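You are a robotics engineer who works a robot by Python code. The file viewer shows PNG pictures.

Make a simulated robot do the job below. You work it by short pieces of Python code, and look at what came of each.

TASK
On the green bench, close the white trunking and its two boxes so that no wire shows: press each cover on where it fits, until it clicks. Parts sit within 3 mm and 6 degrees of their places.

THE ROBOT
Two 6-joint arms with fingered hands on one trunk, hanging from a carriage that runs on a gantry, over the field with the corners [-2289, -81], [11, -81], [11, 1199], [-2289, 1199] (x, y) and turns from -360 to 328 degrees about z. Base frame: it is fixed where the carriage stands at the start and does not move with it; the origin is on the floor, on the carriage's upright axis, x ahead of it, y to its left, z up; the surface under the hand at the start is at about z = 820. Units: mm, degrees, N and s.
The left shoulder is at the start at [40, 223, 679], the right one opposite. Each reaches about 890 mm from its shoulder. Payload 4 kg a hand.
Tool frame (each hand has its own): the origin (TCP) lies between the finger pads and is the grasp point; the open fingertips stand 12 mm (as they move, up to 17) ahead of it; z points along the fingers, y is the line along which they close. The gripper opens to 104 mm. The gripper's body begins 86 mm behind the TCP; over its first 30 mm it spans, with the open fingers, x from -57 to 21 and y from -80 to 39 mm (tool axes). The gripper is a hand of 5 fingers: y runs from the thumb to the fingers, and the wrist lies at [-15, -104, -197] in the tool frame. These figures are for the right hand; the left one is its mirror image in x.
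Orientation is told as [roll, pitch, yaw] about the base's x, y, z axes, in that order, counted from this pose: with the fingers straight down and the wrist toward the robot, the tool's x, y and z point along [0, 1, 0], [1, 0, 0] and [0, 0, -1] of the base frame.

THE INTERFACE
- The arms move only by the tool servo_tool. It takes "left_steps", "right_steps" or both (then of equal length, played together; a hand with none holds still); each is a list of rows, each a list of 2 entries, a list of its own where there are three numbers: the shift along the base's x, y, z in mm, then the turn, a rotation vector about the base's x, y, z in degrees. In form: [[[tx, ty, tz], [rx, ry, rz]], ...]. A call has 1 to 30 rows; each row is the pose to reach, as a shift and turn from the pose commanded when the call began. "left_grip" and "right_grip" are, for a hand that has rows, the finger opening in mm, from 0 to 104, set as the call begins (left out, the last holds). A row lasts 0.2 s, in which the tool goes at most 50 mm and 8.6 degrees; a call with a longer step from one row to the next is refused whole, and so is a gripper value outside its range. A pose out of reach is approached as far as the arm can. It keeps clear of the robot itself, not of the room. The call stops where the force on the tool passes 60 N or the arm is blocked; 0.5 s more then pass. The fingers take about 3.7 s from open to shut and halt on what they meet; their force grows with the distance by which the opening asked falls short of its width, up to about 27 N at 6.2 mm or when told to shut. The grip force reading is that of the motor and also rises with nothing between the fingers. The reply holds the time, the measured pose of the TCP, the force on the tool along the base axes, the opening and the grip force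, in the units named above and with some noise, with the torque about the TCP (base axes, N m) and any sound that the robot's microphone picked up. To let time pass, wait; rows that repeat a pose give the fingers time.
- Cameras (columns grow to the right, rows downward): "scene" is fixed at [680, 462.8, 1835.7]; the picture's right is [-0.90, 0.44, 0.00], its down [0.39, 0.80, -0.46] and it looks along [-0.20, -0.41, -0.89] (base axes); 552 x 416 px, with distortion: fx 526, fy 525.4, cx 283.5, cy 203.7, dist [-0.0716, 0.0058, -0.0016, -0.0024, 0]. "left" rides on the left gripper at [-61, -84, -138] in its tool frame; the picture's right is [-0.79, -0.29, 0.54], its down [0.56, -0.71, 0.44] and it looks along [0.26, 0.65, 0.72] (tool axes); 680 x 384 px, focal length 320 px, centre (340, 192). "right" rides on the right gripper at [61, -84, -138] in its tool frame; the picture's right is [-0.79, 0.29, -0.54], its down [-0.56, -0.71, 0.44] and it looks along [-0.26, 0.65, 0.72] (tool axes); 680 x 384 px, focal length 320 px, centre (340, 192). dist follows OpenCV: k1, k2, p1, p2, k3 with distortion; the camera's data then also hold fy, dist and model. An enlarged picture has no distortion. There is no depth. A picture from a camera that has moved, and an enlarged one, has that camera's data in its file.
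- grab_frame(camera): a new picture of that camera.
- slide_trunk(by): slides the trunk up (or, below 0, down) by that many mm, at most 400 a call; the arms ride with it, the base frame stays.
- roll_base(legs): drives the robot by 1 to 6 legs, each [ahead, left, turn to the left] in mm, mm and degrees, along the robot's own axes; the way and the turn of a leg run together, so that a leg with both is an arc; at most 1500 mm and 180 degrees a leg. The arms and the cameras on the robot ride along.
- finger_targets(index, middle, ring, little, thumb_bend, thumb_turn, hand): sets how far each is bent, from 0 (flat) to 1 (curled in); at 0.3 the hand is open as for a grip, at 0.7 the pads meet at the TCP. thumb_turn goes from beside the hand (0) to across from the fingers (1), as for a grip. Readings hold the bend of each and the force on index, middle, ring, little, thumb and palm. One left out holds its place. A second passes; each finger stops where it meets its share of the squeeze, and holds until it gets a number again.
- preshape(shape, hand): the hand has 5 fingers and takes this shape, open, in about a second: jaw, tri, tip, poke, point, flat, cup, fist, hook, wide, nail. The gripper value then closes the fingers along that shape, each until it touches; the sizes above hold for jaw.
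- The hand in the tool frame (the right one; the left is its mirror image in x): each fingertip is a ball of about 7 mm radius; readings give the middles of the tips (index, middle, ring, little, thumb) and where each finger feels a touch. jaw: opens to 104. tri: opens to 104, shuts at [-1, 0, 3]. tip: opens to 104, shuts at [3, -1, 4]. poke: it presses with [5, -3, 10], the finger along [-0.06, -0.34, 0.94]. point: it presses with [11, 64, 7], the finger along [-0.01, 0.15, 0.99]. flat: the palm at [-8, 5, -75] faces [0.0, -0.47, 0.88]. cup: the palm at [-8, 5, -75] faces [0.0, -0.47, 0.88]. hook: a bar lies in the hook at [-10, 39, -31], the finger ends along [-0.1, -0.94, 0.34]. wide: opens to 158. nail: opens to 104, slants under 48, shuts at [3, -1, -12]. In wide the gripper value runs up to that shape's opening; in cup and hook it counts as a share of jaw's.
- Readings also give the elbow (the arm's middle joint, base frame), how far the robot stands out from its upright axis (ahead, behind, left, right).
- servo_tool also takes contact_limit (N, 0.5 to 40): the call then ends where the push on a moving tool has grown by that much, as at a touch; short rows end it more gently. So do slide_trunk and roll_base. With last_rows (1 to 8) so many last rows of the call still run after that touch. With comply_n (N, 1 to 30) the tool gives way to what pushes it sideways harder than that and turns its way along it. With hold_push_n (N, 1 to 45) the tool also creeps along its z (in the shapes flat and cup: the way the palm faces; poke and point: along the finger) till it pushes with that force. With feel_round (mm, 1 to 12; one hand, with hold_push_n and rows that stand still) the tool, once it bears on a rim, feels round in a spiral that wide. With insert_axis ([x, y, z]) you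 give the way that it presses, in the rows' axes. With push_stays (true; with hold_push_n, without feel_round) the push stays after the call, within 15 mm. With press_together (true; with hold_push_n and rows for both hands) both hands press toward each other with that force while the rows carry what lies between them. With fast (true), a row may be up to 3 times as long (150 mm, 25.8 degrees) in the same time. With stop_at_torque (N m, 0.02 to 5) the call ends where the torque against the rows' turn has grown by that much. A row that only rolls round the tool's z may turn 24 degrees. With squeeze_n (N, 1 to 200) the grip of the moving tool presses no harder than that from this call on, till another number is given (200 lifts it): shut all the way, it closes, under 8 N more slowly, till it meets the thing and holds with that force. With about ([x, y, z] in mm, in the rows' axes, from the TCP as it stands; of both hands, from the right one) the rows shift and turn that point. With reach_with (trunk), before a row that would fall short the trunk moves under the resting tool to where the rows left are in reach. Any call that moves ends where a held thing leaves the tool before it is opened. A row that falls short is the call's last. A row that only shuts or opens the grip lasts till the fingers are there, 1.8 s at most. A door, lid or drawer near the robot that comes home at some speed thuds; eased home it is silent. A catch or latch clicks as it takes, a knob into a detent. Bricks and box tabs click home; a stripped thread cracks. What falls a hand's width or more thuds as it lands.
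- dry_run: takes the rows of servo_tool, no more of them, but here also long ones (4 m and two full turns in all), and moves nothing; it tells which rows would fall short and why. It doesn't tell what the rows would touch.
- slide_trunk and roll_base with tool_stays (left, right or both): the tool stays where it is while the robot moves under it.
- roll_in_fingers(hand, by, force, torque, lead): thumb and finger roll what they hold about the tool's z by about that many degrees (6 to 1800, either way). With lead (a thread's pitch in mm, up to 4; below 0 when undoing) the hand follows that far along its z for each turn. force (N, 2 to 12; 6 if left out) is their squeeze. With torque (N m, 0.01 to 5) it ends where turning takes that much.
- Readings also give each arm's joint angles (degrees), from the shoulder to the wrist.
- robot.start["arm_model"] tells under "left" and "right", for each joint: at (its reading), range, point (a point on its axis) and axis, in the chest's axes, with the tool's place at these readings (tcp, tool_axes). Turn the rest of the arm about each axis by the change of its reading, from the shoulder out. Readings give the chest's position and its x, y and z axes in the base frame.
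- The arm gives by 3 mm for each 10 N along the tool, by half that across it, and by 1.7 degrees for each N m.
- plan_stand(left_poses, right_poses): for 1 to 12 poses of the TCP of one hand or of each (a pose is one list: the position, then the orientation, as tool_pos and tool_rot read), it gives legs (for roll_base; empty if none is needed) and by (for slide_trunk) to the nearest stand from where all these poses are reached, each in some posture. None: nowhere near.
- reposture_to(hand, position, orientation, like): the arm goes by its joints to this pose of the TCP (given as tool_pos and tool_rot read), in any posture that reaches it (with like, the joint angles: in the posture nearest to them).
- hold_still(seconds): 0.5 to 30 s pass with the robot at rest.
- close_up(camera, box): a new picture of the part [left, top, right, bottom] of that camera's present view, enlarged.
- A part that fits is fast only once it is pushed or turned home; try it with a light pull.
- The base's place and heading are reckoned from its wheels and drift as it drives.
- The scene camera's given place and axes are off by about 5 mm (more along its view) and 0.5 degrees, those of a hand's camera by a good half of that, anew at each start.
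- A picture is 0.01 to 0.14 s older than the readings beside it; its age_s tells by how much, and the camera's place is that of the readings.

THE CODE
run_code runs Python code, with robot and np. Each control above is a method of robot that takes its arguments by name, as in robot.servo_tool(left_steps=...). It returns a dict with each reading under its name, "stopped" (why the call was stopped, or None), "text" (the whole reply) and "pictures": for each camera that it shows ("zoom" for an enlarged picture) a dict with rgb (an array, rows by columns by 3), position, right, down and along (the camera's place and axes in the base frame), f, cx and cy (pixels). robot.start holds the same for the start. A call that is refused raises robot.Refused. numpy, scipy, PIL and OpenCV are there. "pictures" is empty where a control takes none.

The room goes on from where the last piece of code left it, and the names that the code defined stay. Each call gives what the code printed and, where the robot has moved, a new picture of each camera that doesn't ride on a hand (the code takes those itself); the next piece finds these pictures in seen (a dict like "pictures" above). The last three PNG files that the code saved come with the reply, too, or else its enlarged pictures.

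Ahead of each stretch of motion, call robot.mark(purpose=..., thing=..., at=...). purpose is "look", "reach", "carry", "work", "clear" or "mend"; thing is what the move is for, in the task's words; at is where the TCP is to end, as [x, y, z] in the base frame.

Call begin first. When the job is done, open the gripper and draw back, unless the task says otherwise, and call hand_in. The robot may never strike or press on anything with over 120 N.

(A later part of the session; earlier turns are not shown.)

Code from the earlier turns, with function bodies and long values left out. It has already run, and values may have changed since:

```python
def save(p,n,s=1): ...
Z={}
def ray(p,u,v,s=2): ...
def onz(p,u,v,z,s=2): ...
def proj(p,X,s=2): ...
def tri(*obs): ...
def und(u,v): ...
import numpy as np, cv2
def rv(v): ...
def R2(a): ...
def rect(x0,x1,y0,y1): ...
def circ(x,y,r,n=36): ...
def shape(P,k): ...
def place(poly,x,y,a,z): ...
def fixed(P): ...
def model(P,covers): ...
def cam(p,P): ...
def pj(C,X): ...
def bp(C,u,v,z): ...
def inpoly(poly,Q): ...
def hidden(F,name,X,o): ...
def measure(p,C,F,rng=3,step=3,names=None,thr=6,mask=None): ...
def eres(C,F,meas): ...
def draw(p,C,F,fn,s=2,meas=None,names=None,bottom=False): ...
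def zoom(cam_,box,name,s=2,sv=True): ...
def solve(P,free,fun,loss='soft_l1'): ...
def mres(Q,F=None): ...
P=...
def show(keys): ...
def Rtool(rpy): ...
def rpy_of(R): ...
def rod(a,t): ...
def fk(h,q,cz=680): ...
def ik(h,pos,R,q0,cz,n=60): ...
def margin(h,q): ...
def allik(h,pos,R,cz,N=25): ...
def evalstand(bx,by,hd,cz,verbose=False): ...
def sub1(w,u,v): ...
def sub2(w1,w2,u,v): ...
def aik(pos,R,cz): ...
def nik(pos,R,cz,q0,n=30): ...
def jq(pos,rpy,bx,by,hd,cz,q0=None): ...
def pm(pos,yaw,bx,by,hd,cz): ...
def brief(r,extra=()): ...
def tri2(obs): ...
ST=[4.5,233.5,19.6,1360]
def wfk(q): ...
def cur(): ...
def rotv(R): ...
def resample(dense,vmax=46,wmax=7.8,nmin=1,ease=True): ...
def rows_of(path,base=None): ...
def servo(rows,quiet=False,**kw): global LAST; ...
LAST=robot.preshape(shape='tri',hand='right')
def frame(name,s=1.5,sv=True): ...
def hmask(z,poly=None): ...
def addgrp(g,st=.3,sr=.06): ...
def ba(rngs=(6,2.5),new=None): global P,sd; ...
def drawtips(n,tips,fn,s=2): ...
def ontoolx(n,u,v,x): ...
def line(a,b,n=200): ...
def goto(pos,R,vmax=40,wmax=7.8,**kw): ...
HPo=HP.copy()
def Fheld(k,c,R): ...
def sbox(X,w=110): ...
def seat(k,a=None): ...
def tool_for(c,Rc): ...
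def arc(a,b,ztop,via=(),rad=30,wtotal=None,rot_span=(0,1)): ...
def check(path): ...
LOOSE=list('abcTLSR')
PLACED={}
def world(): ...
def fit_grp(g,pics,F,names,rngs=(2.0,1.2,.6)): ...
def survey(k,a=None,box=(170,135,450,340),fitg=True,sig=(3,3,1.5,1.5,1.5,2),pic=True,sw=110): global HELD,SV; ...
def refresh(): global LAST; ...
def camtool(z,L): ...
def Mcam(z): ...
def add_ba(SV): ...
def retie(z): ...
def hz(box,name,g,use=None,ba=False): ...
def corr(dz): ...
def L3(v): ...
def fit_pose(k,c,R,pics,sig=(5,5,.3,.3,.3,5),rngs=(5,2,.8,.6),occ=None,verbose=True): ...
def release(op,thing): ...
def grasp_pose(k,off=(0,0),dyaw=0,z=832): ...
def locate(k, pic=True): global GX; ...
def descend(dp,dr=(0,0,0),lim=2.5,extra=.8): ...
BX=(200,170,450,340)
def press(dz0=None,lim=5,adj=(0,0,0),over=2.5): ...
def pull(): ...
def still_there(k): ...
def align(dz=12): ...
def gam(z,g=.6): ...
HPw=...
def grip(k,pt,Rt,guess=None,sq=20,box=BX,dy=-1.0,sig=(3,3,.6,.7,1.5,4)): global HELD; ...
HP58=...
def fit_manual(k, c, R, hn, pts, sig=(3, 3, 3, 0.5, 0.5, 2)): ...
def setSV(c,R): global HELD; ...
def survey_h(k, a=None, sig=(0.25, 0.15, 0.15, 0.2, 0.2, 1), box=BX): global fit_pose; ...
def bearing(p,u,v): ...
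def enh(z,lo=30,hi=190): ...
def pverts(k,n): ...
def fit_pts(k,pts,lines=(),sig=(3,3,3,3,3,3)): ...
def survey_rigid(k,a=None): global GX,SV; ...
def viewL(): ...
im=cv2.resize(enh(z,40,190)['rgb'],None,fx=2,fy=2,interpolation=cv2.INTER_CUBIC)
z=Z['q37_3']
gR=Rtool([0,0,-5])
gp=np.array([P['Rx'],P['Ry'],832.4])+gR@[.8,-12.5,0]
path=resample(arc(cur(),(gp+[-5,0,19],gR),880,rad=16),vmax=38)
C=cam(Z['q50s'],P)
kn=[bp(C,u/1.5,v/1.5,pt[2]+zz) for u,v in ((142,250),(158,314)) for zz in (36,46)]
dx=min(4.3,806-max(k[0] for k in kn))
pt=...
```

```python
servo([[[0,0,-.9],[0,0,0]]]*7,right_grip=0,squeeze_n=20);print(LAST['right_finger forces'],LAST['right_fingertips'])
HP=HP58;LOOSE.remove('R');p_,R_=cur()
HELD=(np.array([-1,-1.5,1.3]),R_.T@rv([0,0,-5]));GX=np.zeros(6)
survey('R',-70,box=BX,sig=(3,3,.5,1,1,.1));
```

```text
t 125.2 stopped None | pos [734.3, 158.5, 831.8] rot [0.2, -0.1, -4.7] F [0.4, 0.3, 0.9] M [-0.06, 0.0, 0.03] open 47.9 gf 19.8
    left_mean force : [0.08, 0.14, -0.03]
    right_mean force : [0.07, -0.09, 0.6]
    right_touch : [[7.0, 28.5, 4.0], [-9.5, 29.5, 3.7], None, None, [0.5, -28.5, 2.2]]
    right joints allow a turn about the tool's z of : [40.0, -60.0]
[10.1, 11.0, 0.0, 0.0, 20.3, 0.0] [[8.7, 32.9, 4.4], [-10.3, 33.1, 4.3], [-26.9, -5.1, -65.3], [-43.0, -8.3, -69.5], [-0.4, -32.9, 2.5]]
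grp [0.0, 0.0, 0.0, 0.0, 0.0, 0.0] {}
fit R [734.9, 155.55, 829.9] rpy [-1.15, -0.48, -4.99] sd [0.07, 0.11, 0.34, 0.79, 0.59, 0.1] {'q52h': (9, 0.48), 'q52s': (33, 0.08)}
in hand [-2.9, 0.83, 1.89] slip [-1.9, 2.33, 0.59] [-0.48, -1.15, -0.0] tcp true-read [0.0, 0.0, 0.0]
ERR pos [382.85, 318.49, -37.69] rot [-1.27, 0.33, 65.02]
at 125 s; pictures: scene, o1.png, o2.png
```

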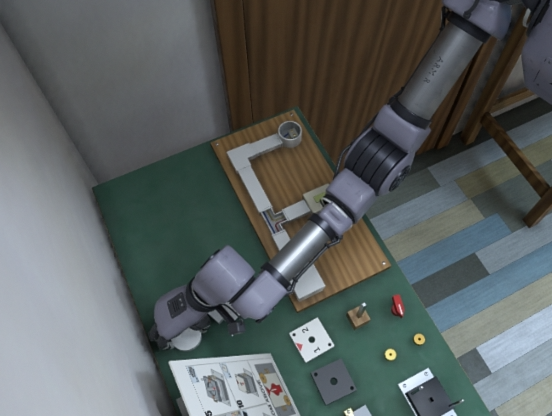

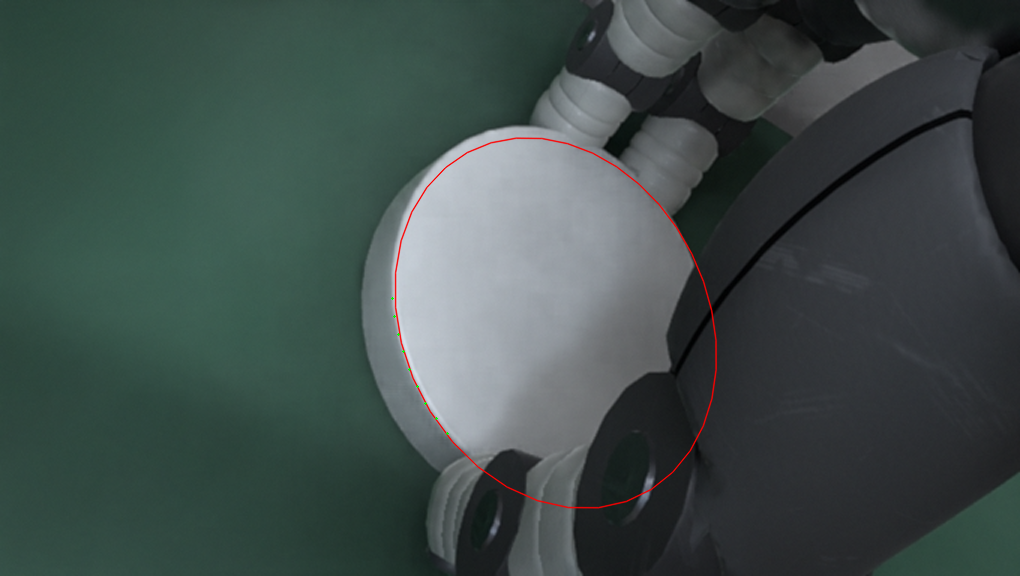

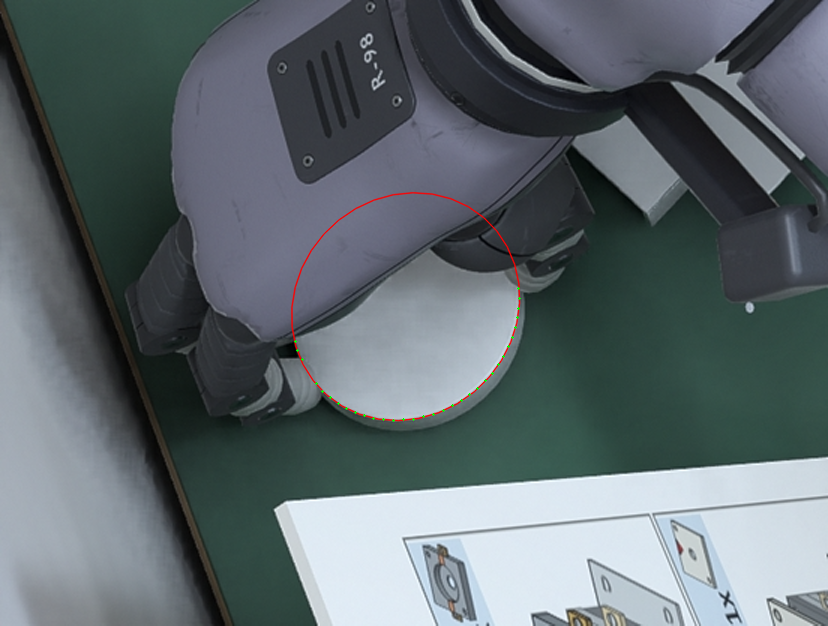

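```python
c,Rc,M=fit_pose('R',p_+R_@[-1.2,1,1.1],rv([0,0,-5]),['q52h'],sig=(3,3,.3,.3,.5,.1),rngs=(3,1.5,.7,.6));HELD=(R_.T@(c-p_),R_.T@Rc);print(HELD[0])
cs,Rs=seat('R',-72);tp,tR=tool_for(cs+[0,0,13.5],Rs);print(cs,tp,rpy_of(tR))
path=resample(arc(cur(),(tp,tR),890,rad=26,rot_span=(.12,.93)),vmax=42);check(path);print(np.array([np.r_[p,rpy_of(R)[2]] for p,R in path]))
if robot.dry_run(right_steps=rows_of(path+[(tp-[0,0,19],tR)]))['text'].startswith('every'):
    robot.mark(purpose='carry',thing='round box lid',at=L3(tp-[0,0,13.5]))
    servo(rows_of(path));GX=np.zeros(6)
    survey_h('R',-72,sig=(.7,.7,.3,.7,.7,.1))
    z=zoom('scene',sbox(cs,70),'sz',sv=False);draw(z,cam(z,P),Fheld('R',SV['c'],SV['R']),'o2.png',s=1.5,bottom=True)
    z=retie(frame('f',sv=False));z['grp']=SV['g'];draw(z,cam(z,P),world(),'o3.png',s=1.5)
```

```text
fit R [735.37, 157.12, 830.91] rpy [0.34, -0.94, -5.0] sd [0.2, 0.1, 0.29, 0.29, 0.42, 0.1] {'q52h': (24, 0.49)}
[-1.3  1.2  0.9]
[ 352.1 -162.9  867.6] [ 352.9 -161.4  882. ] [ -0.1   0.8 -71.7]
rows 15 margin (np.float64(17.767532146601255), 5) ymin -220 qend [-43.3  38.7   0.  125.6  -4.9 -92.7 116.4] | every row is in reach
[[ 734.3  158.5  851.4   -4.7]
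 [ 726.   151.5  886.8   -4.7]
 [ 696.1  126.5  890.    -4.7]
 [ 666.4  101.5  890.    -9.5]
 [ 635.6   75.7  890.   -16.2]
 [ 605.9   50.8  890.   -22.6]
 [ 576.2   25.8  890.   -29.1]
 [ 545.3   -0.   890.   -35.8]
 [ 515.6  -24.9  890.   -42.2]
 [ 485.9  -49.9  890.   -48.7]
 [ 455.1  -75.7  890.   -55.3]
 [ 425.4 -100.6  890.   -61.8]
 [ 394.5 -126.5  890.   -68.5]
 [ 365.  -151.3  889.7  -71.7]
 [ 352.9 -161.4  882.   -71.7]]
t 128.7 stopped None | pos [351.6, -163.1, 884.7] rot [-0.2, 1.1, -71.8] F [0.0, -0.4, -0.9] M [0.01, -0.01, 0.04] open 48.1 gf 20.0
    right_touch : [[7.2, 28.8, 3.0], [-8.6, 28.7, 3.2], None, None, [1.1, -27.4, 3.1]]
    right joints allow a turn about the tool's z of : [30.0, -30.0]
grp [-0.41, -0.35, -0.7, 0.0, -0.11, 0.09] {'q53_0': (109, 0.09), 'q53_1': (43, 0.13)}
fit R [350.79, -165.49, 883.15] rpy [0.57, -0.38, -72.0] sd [0.07, 0.24, 0.29, 0.58, 0.54, 0.1] {'q53h': (19, 0.26)}
in hand [-1.39, 1.65, 0.76] slip [-0.1, 0.47, -0.13] [-0.61, 0.54, -0.01] tcp true-read [0.0, -0.4, -0.77]
ERR pos [-1.26, -2.55, 15.56] rot [-0.18, -0.66, 0.02]
at 129 s; pictures: scene, o1.png, o2.png, o3.png
```

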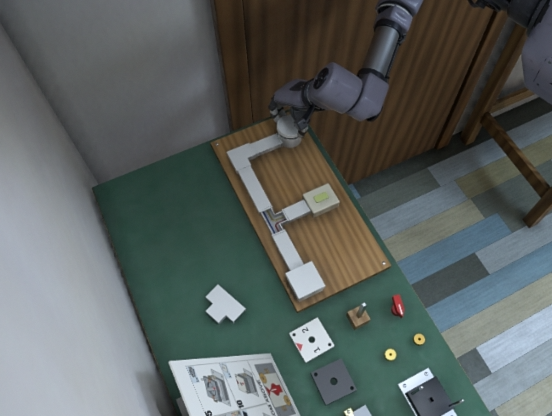

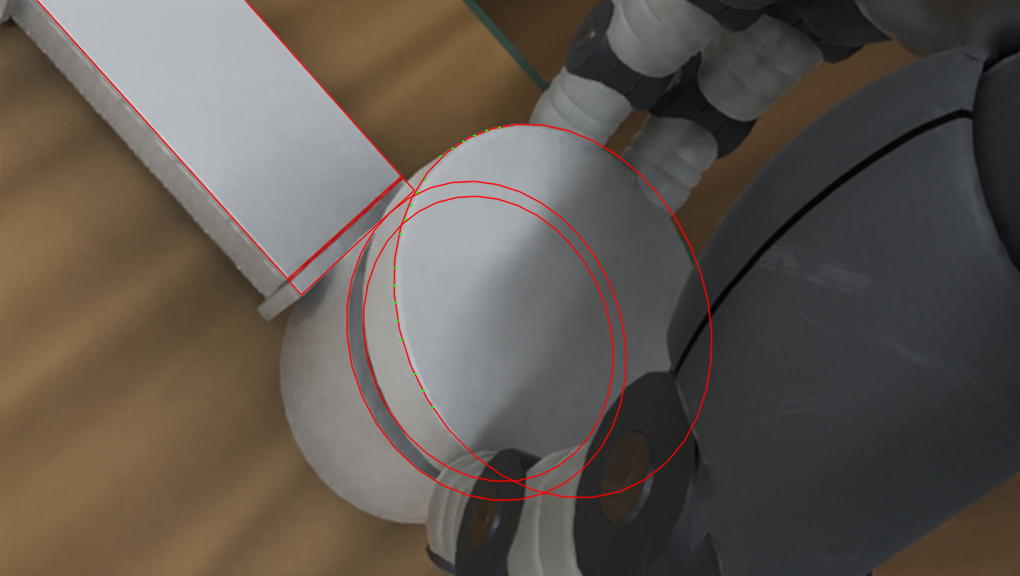

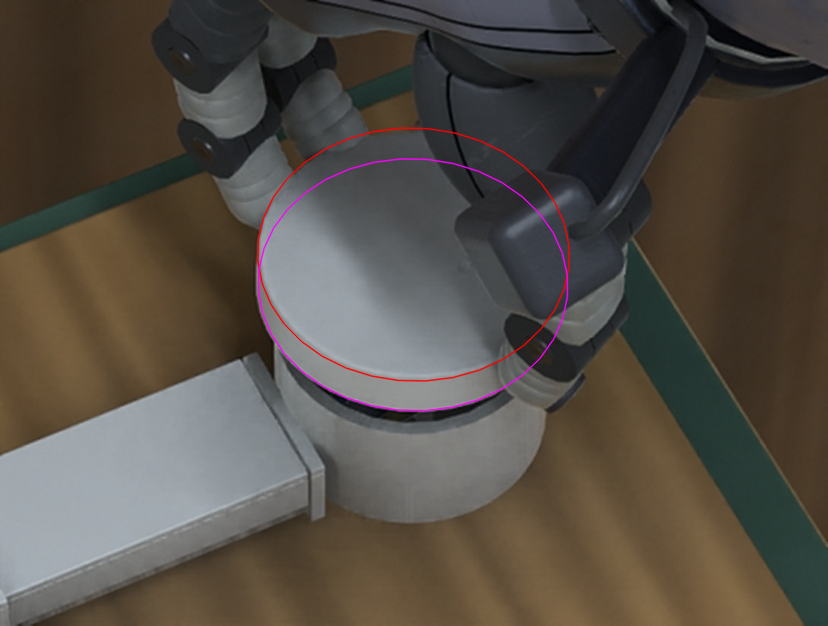

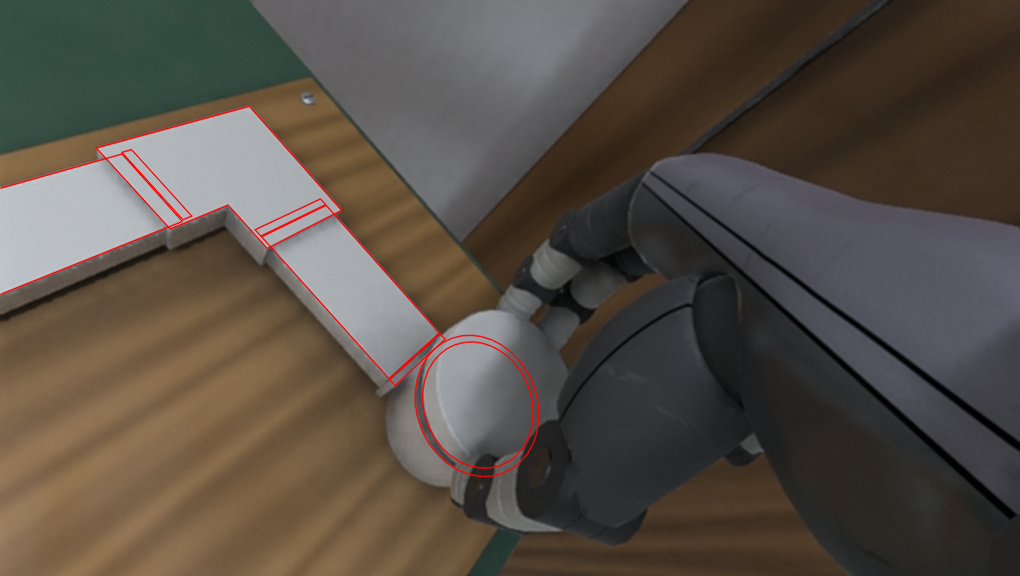

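```python
def viewR():
    F=world();F.update(Fheld('R',SV['c'],SV['R']))
    z=zoom('scene',sbox(SV['cs'],42),'sz',sv=False);draw(enh(z,30,170),cam(z,P),F,'o1.png',bottom=True,names=['R'])
    z=hz([250,195,400,330],'hz',SV['g']);draw(enh(z,30,190),cam(z,P),F,'o2.png',bottom=True,names=['R','rd'])
servo([[[.6,1.6,-2.2],[.1,.3,0]],[[.7,1.9,-4.3],[.1,.3,0]]],contact_limit=3);survey_rigid('R',-72);viewR()
```

```text
t 129.6 stopped None | pos [351.0, -159.9, 879.7] rot [-0.3, 1.1, -71.7] F [1.1, -0.1, -0.1] M [0.0, -0.05, -0.01] open 48.1 gf 20.2
    right_touch : [[6.7, 28.5, 2.9], [-9.3, 29.6, 2.1], None, None, [1.2, -28.8, 2.4]]
    right joints allow a turn about the tool's z of : [30.0, -30.0]
grp [0.44, -1.49, -0.56, -0.01, -0.1, 0.02] {'q54_0': (114, 0.11), 'q54_1': (39, 0.12)}
in hand [-1.39, 1.65, 0.76] ERR pos [-1.13, -0.48, 10.72] rot [-0.23, -0.57, 0.05]
at 130 s; pictures: scene, o1.png, o2.png
```

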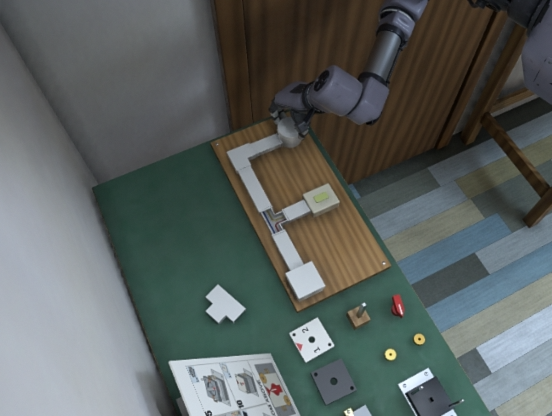

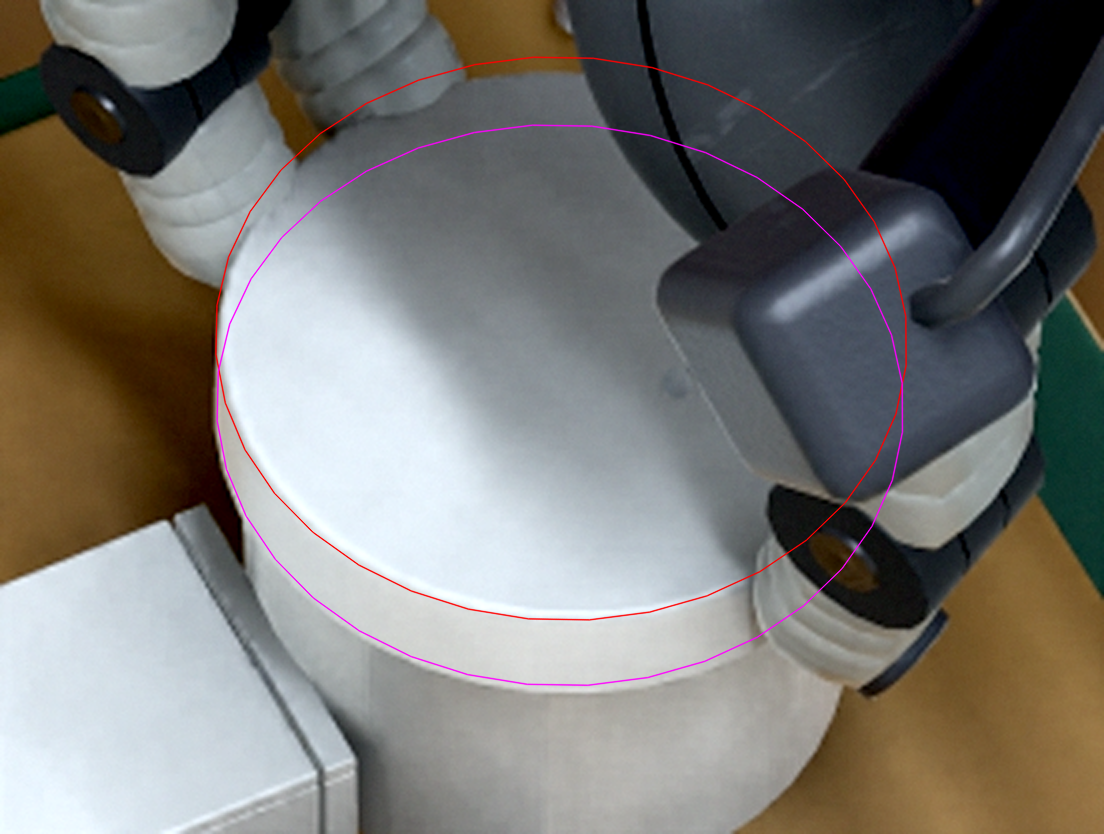

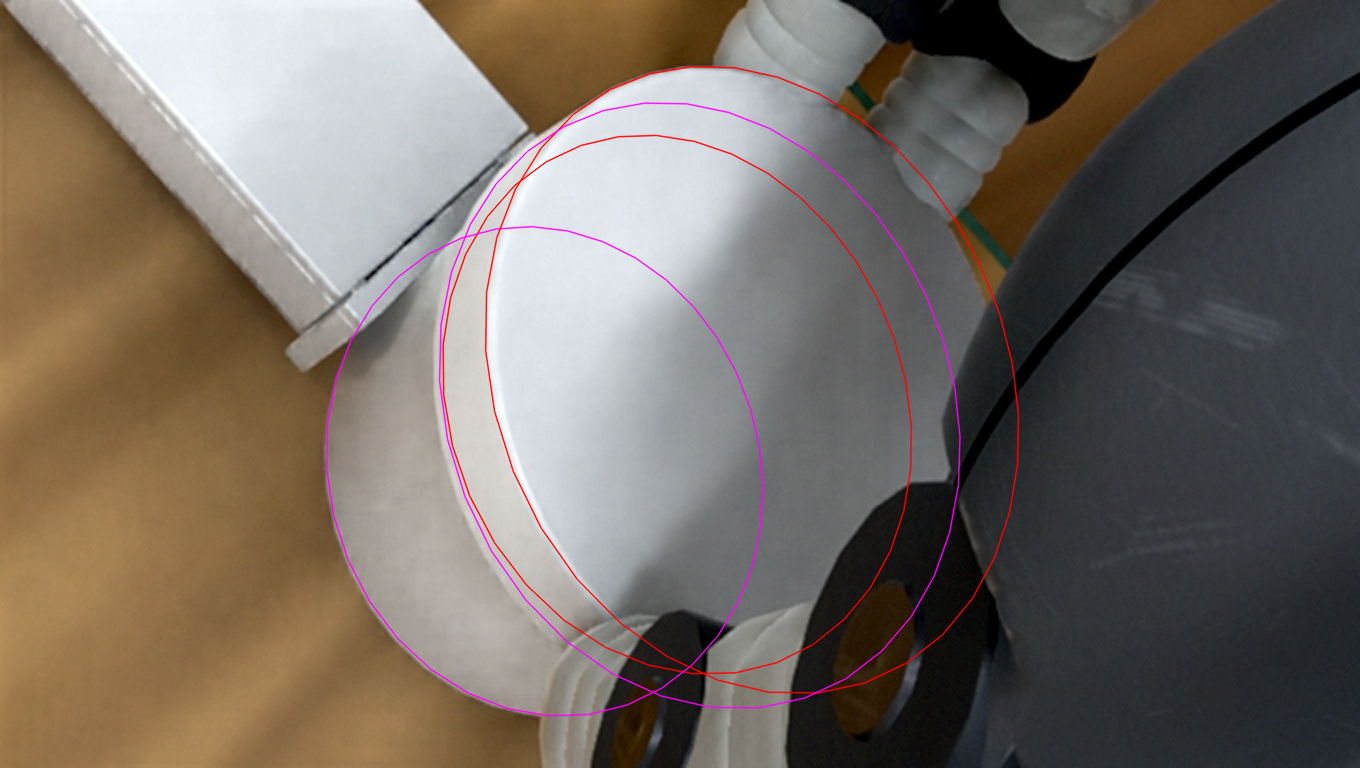

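```python
robot.mark(purpose='work',thing='round box lid',at=L3(cur()[0]-[0,0,10.7]))
z0=cur()[0][2]
servo([[[.55,-.05,-float(d)],[0,0,0]] for d in (.8,1.8,3,4.5,6.2,8)],contact_limit=4)
if LAST['stopped'] is None and LAST['right_wrist_force'][2]<2:
    servo([[[0,0,-float(d)],[0,0,0]] for d in (2,4,5.5,7,8.5,10,11,12)],contact_limit=14)
    if 'heard' in LAST: print('holds',pull())
survey_rigid('R',-72);viewR()
```

```text
t 131.2 stopped stopped in row 6 (right hand): the force on the tool changed by as much as was asked; the commanded pose now lies on the row's line, as far along as the tool got | pos [354.3, -160.4, 875.1] rot [-0.3, 1.0, -71.8] F [-0.3, -0.4, 1.2] M [-0.01, 0.02, -0.04] open 48.1 gf 20.1
    right_touch : [[6.8, 29.6, 3.0], [-9.8, 27.6, 2.3], None, None, [0.8, -29.3, 3.3]]
    right joints allow a turn about the tool's z of : [30.0, -30.0]
    stopped in row 6 (right hand) : the force on the tool changed by as much as was asked; the commanded pose now lies on the row's line, as far along as the tool got
grp [-1.47, -0.02, -0.07, 0.03, -0.02, 0.1] {'q55_0': (116, 0.12), 'q55_1': (25, 0.1)}
in hand [-1.39, 1.65, 0.76] ERR pos [0.19, 0.55, 6.59] rot [-0.28, -0.51, 0.03]
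at 131 s; pictures: scene, o1.png, o2.png
```

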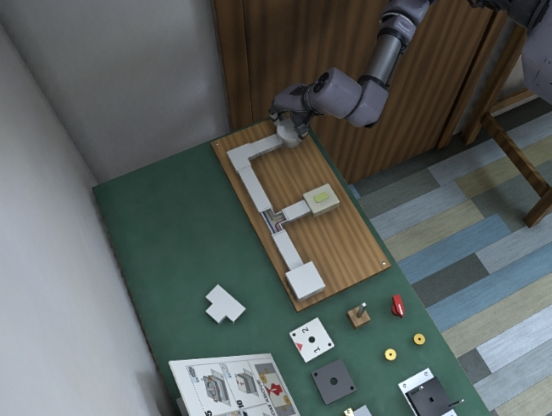

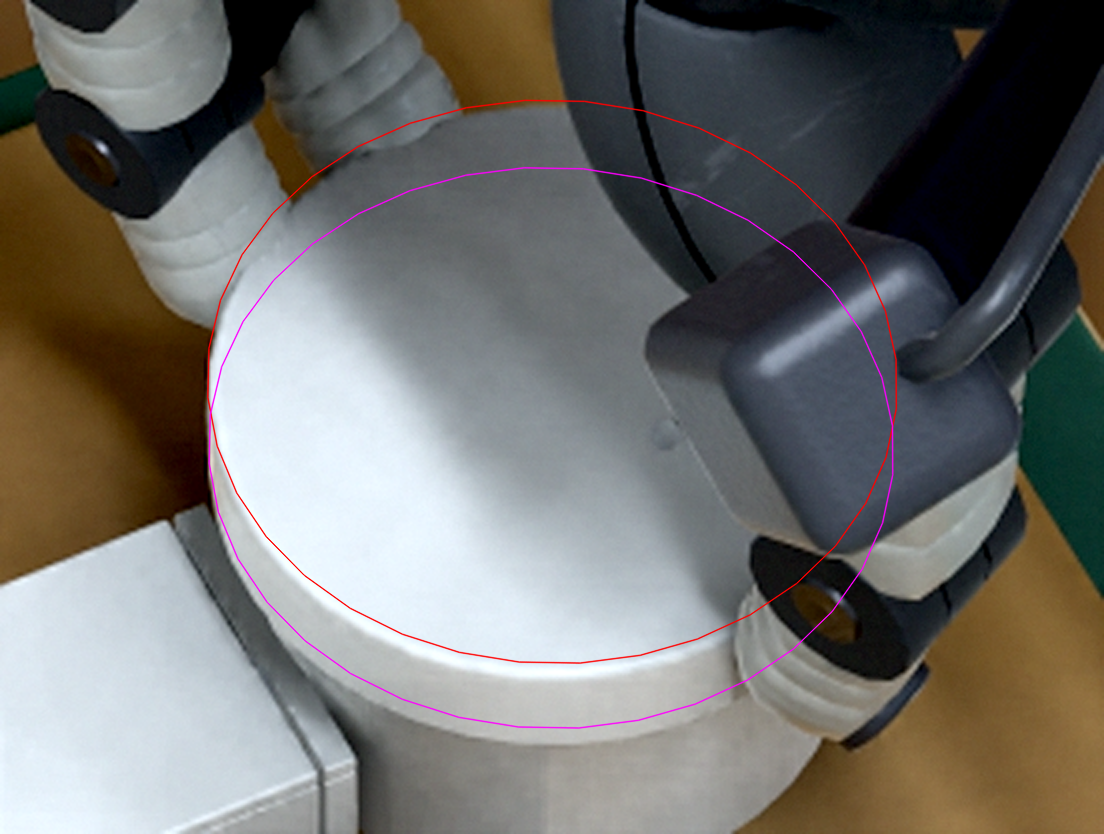

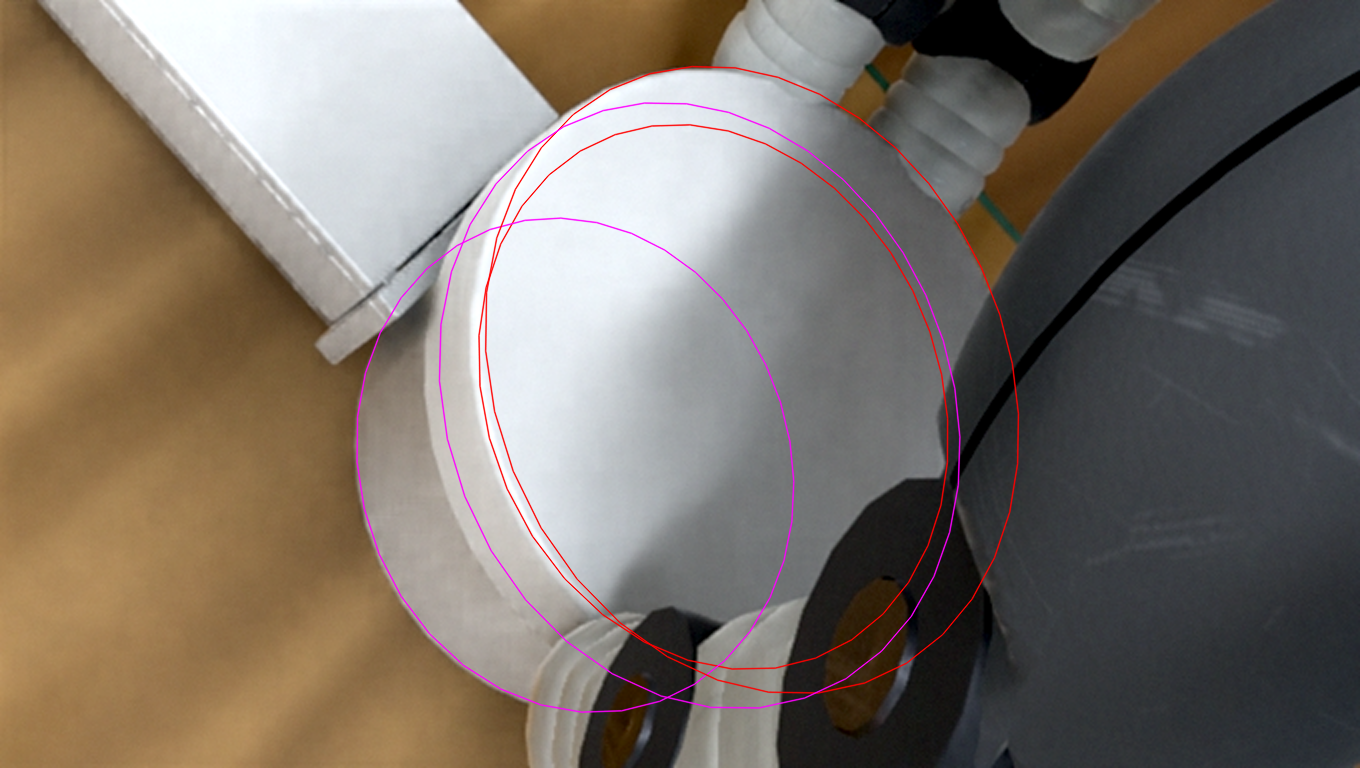

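```python
servo([[[-.5,-.7,.5],[0,0,0]],[[-.9,-1.3,.3],[0,0,0]]]+[[[-.9,-1.3,-float(d)],[0,0,0]] for d in (1,2.5,4)],contact_limit=4.5)
if LAST['stopped'] is None and LAST['right_wrist_force'][2]<2:
    servo([[[0,0,-float(d)],[0,0,0]] for d in (2,4,5.5,7,8.5,10,11,12)],contact_limit=14)
    if 'heard' in LAST: print('holds',pull())
survey_rigid('R',-72);viewR()
```

```text
t 132.6 stopped None | pos [351.4, -160.6, 871.6] rot [-0.3, 1.1, -71.8] F [0.4, 0.4, -0.3] M [0.01, 0.01, -0.01] open 48.1 gf 19.7
    right_touch : [[7.6, 29.5, 3.0], [-9.3, 27.7, 3.4], None, None, [1.1, -29.1, 3.2]]
    right joints allow a turn about the tool's z of : [30.0, -40.0]
t 134.6 stopped stopped in row 7 (right hand): the force on the tool changed by as much as was asked; the commanded pose now lies on the row's line, as far along as the tool got | pos [352.4, -162.0, 866.7] rot [-0.6, 0.4, -71.7] F [-0.1, 1.5, 3.0] M [-0.21, -0.04, 0.03] open 47.5 gf 19.8
    right_touch : [[7.6, 27.5, 4.5], [-9.2, 27.8, 3.4], None, None, [-0.1, -28.9, 2.4]]
    right joints allow a turn about the tool's z of : [30.0, -40.0]
    heard : snap
    stopped in row 7 (right hand) : the force on the tool changed by as much as was asked; the commanded pose now lies on the row's line, as far along as the tool got
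t 136.2 stopped stopped in row 5 (right hand): the force on the tool changed by as much as was asked; the commanded pose now lies on the row's line, as far along as the tool got | pos [353.0, -161.2, 868.0] rot [-0.5, 0.8, -71.7] F [0.0, 0.3, -1.1] M [-0.19, -0.04, 0.02] open 47.4 gf 19.8
    right_touch : [[7.5, 29.6, 5.1], [-9.6, 28.3, 2.6], None, None, [-0.1, -29.0, 1.5]]
    right joints allow a turn about the tool's z of : [30.0, -40.0]
    stopped in row 5 (right hand) : the force on the tool changed by as much as was asked; the commanded pose now lies on the row's line, as far along as the tool got
holds True
grp [-0.6, -0.92, -1.48, -0.03, -0.05, 0.18] {'q56_0': (115, 0.12), 'q56_1': (24, 0.07), 'q56_2': (2, 0.08)}
in hand [-1.39, 1.65, 0.76] ERR pos [-0.03, -1.35, -1.82] rot [-0.59, -0.42, 0.22]
at 136 s; pictures: scene, o1.png, o2.png
```

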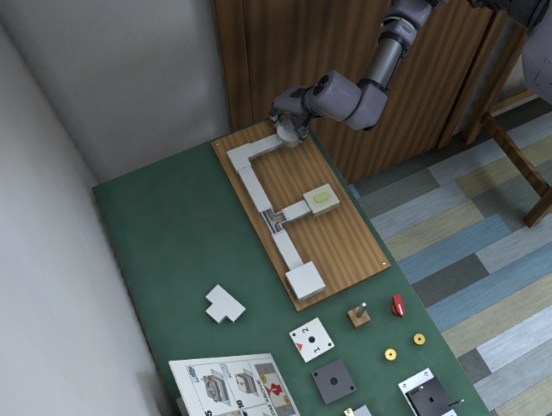

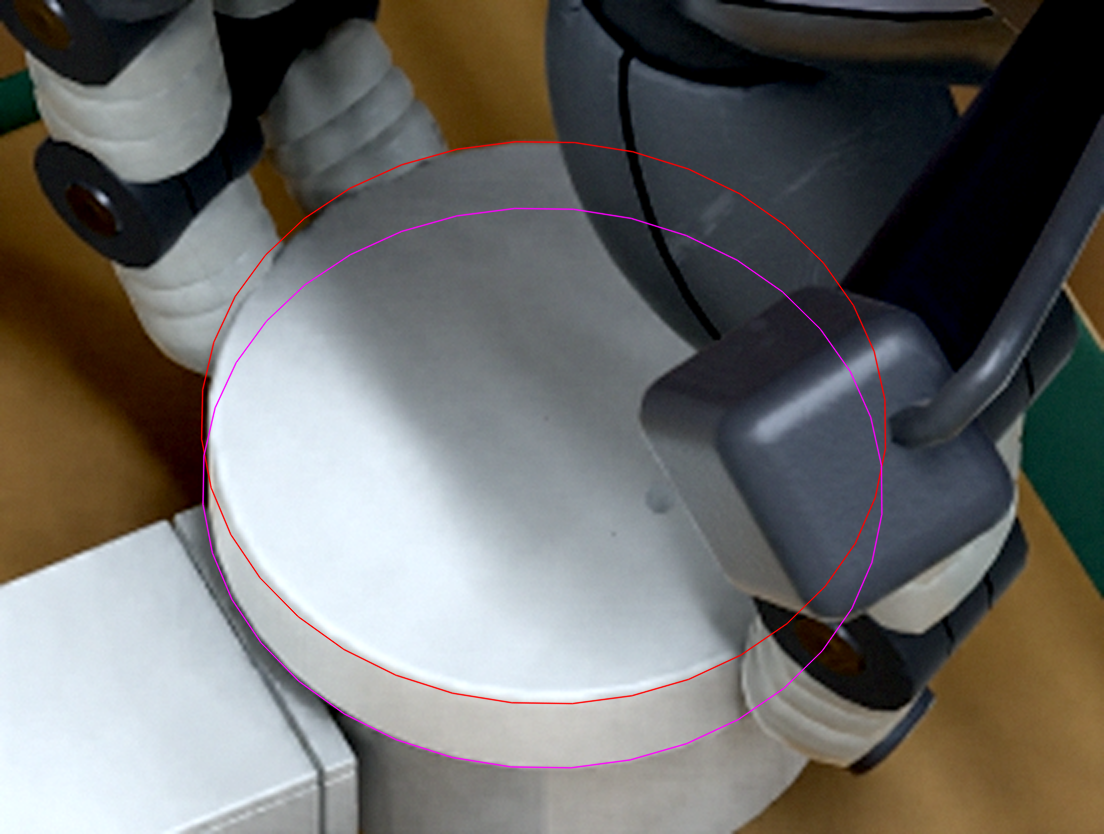

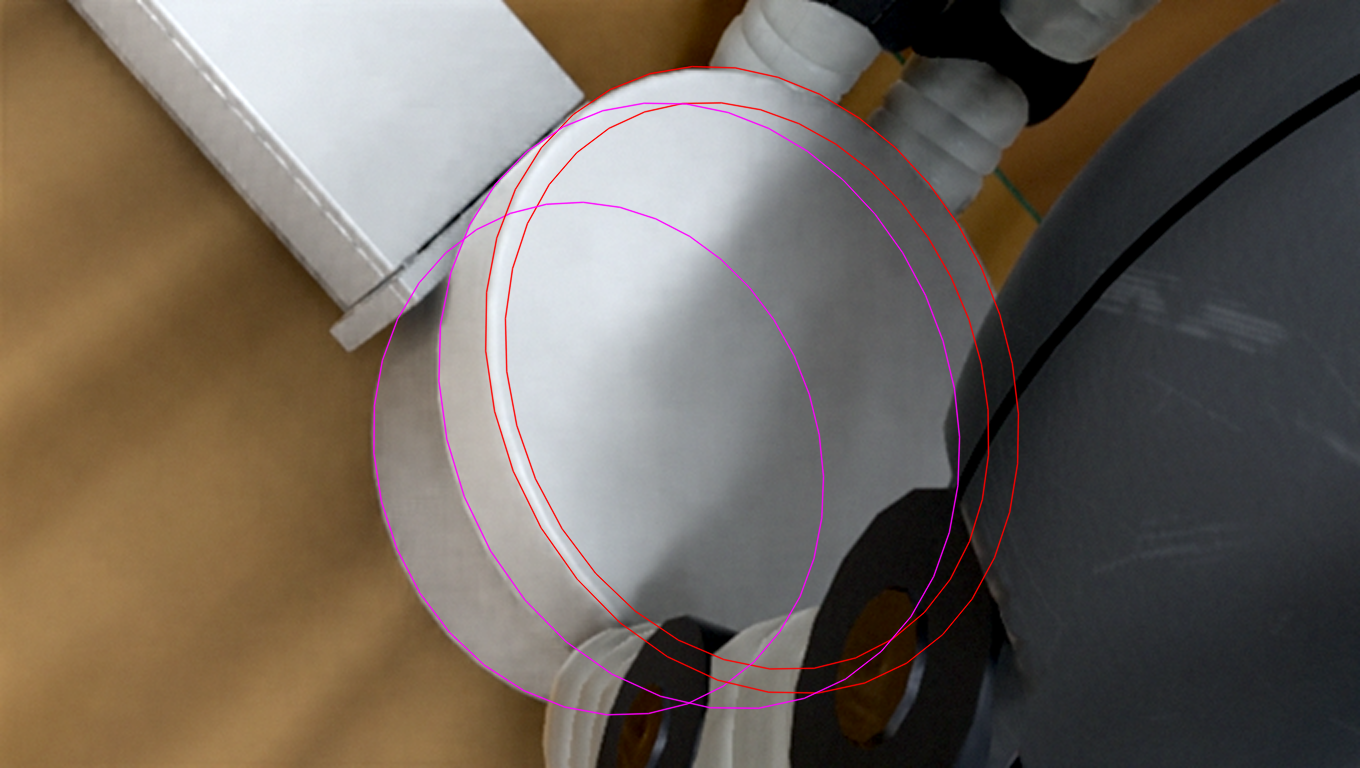

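```python
PLACED['R']=seat('R')
gp,gR0=grasp_pose('T',(-27.5,0),90,z=833.5)
tau=13
gR=gR0@rv([0,tau,0]);print('camera',gp+gR@[63,-90,-145],'wrist',gp+gR@[-15,-104.5,-197],rpy_of(gR),'tips',gp+gR@[0,-30,3],gp+gR@[7,30,4])
Rp_=rv([0,0,-P['Ta']])@gR;pp_=seat('T')[0]+[-27.5,0,-1]
for z_ in (0,25,50): print(jq(gp+[0,0,z_],rpy_of(gR),*ST),jq(pp_+[0,0,z_*.6],rpy_of(Rp_),*ST))
path=resample(arc(cur(),(gp+[0,0,21],gR),892,rad=16),vmax=38);check(path+[(gp,gR)])
```

```text
camera [658.2 236.3 989. ] wrist [ 571.6  216.  1022.1] [ 13.    0.  -67.4] tips [655.3 170.1 830.6] [684.8 117.4 831.2]
(array([ 26.6,  -6.6,   0. ,  52.9, -45.4, -72.3, 105.3]), array([ 273.4,  134.6, 1067.9]), array([ 571.5,  215.9, 1022.4])) (array([ -2.8,  37.5,   0. ,  98.1,  76. , -87.9, -60.6]), array([ 203.4, -154.6, 1085.7]), array([ 515.4,  -86.4, 1042.6]))
(array([ 26.1,  -7. ,   0. ,  58.5, -44.8, -76. , 101.8]), array([ 270.2,  136. , 1066.7]), array([ 571.5,  215.9, 1047.4])) (array([ -3.2,  39.4,   0. , 100.6,  77.8, -87.8, -58.4]), array([ 204.7, -163.9, 1092.9]), array([ 515.6,  -86.4, 1057.6]))
(array([ 26.1,  -7.4,   0. ,  63.2, -44.4, -79.5,  98.5]), array([ 269.1,  137.9, 1066.8]), array([ 571.5,  215.9, 1072.4])) (array([ -3.7,  41.5,   0. , 102.9,  79.7, -87.5, -56.2]), array([ 206.5, -173.4, 1100.9]), array([ 515.6,  -86.4, 1072.6]))
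rows 15 margin (np.float64(15.771348937851318), 1) ymin -221 qend [ 26.6  -6.6   0.   52.9 -45.4 -72.3 105.4] | every row is in reach
at 136 s; pictures: scene
```

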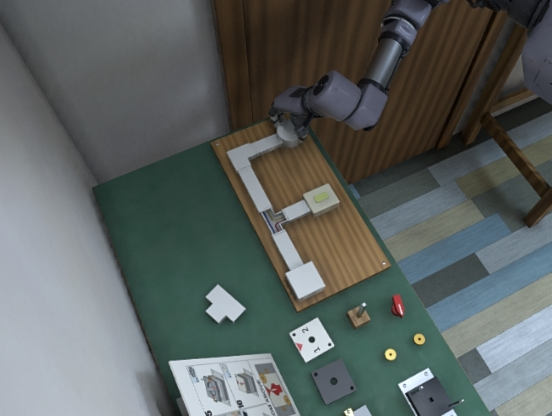

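```python
release(68,'round box lid')
robot.mark(purpose='reach',thing='tee cover',at=L3(gp))
servo([[[0,0,15],[0,0,0]],[[10,10,30],[0,0,0]],[[28,28,34],[0,0,0]]])
LAST=robot.preshape(shape='tip',hand='right');brief(LAST,['right_fingertips','right_bend'])
path=resample(arc(cur(),(gp+[-1,-1,22],gR),880,via=[[gp[0]-40,gp[1]-40,880]],rad=18,rot_span=(0,.7)),vmax=40);check(path)
servo(rows_of(path),right_grip=47);print(LAST['right_fingertips'],LAST['right_bend']);HP=HPo
pt,Rt=locate('T');print(gp-pt);print(still_there('T'))
```

```text
t 137.7 stopped None | pos [353.3, -161.7, 867.3] rot [-0.6, 1.1, -71.6] F [0.0, 1.0, -0.4] M [0.01, 0.04, 0.0] open 70.1 gf 0.0
    left_mean force : [0.12, 0.0, 0.21]
    right_mean force : [-0.57, -0.08, -0.32]
    right joints allow a turn about the tool's z of : [30.0, -40.0]
t 138.8 stopped None | pos [379.8, -132.8, 900.6] rot [-0.5, 1.0, -71.7] F [-0.2, 1.2, -0.3] M [-0.03, -0.02, 0.0] open 69.5 gf 0.0
    right joints allow a turn about the tool's z of : [20.0, -40.0]
t 139.7 stopped None | pos [380.0, -132.8, 900.5] rot [-0.4, 1.0, -71.7] F [0.5, -0.2, -0.2] M [0.02, 0.01, 0.01] open 96.9 gf 0.1
    right_bend : [0.31, 0.9, 0.95, 0.96, 0.34, 0.98]
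    right_fingertips : [[11.1, 56.2, 3.8], [-10.3, -3.1, -42.1], [-25.8, -6.9, -55.6], [-42.3, -9.9, -62.2], [0.8, -58.7, 1.2]]
rows 12 margin (np.float64(14.193410410499624), 5) ymin -153 qend [ 25.9  -6.9   0.   58.2 -44.8 -75.6 102. ] | every row is in reach
t 143.2 stopped None | pos [664.4, 141.9, 856.1] rot [12.6, -0.1, -67.6] F [-0.1, -0.9, -0.4] M [-0.01, -0.01, 0.01] open 46.3 gf 0.0
    right joints allow a turn about the tool's z of : [60.0, -200.0]
[[8.1, 30.4, 3.7], [-9.8, -3.5, -47.5], [-25.8, -6.9, -55.6], [-42.3, -10.5, -61.3], [0.0, -31.4, 2.6]] [0.53, 0.93, 0.95, 0.96, 0.54, 1.0]
grp [0.84, -0.65, -1.39, 0.1, 0.07, 0.23] {'q57_1': (19, 0.16), 'q57_2': (33, 0.16)}
true tcp [665.4 141.5 854.6] true-read [ 1.  -0.4 -1.5]
[  0.8   0.6 -21.1]
fit T [640.84, 131.54, 834.31] rpy [-0.02, -0.01, -157.49] sd [0.03, 0.06, 0.13, 0.09, 0.09, 0.07] {'q57h': (56, 0.17), 'q57s': (51, 0.2)}
True
at 143 s; pictures: scene, o1.png, o2.png
```

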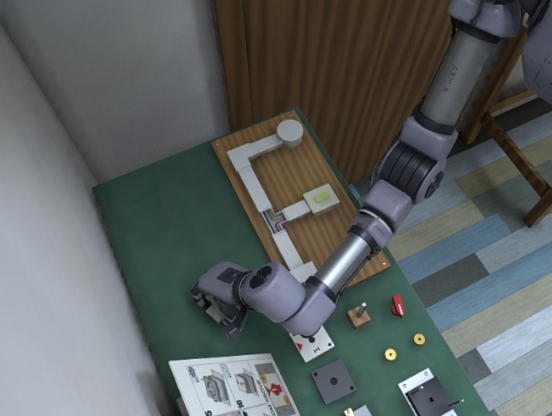

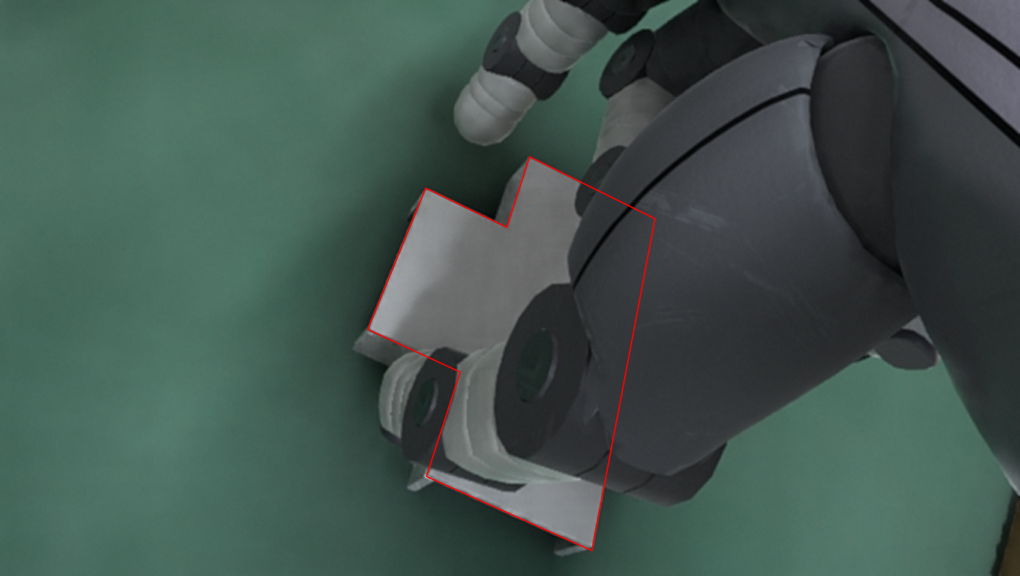

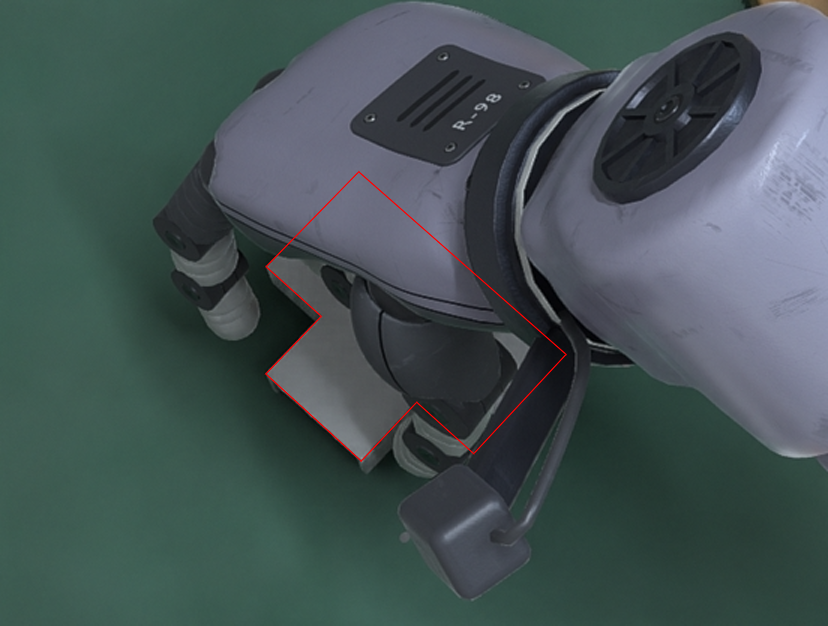

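```python
descend(np.array([.2,.3,-21.6]),extra=0);print(LAST['right_finger forces']);pt,Rt=locate('T');print('local',R2(-P['Ta'])@(pt[:2]-[P['Tx'],P['Ty']]),still_there('T'))
```

```text
t 144.8 stopped None | pos [665.3, 141.5, 834.0] rot [12.7, 0.0, -67.6] F [0.1, 0.7, 0.5] M [0.01, 0.04, 0.02] open 46.3 gf 0.1
    right joints allow a turn about the tool's z of : [50.0, -190.0]
[0.0, 0.0, 0.0, 0.0, 0.1, 0.0]
grp [0.59, -0.77, -0.31, -0.22, 0.15, 0.33] {'q58_1': (14, 0.24), 'q58_2': (24, 0.2)}
true tcp [666.  140.2 834. ] true-read [ 0.7 -1.3  0. ]
fit T [640.84, 131.59, 834.31] rpy [-0.01, 0.01, -157.52] sd [0.03, 0.07, 0.14, 0.09, 0.09, 0.08] {'q58h': (40, 0.24), 'q58s': (46, 0.22)}
local [-26.6   1.8] True
at 145 s; pictures: scene, o1.png, o2.png
```

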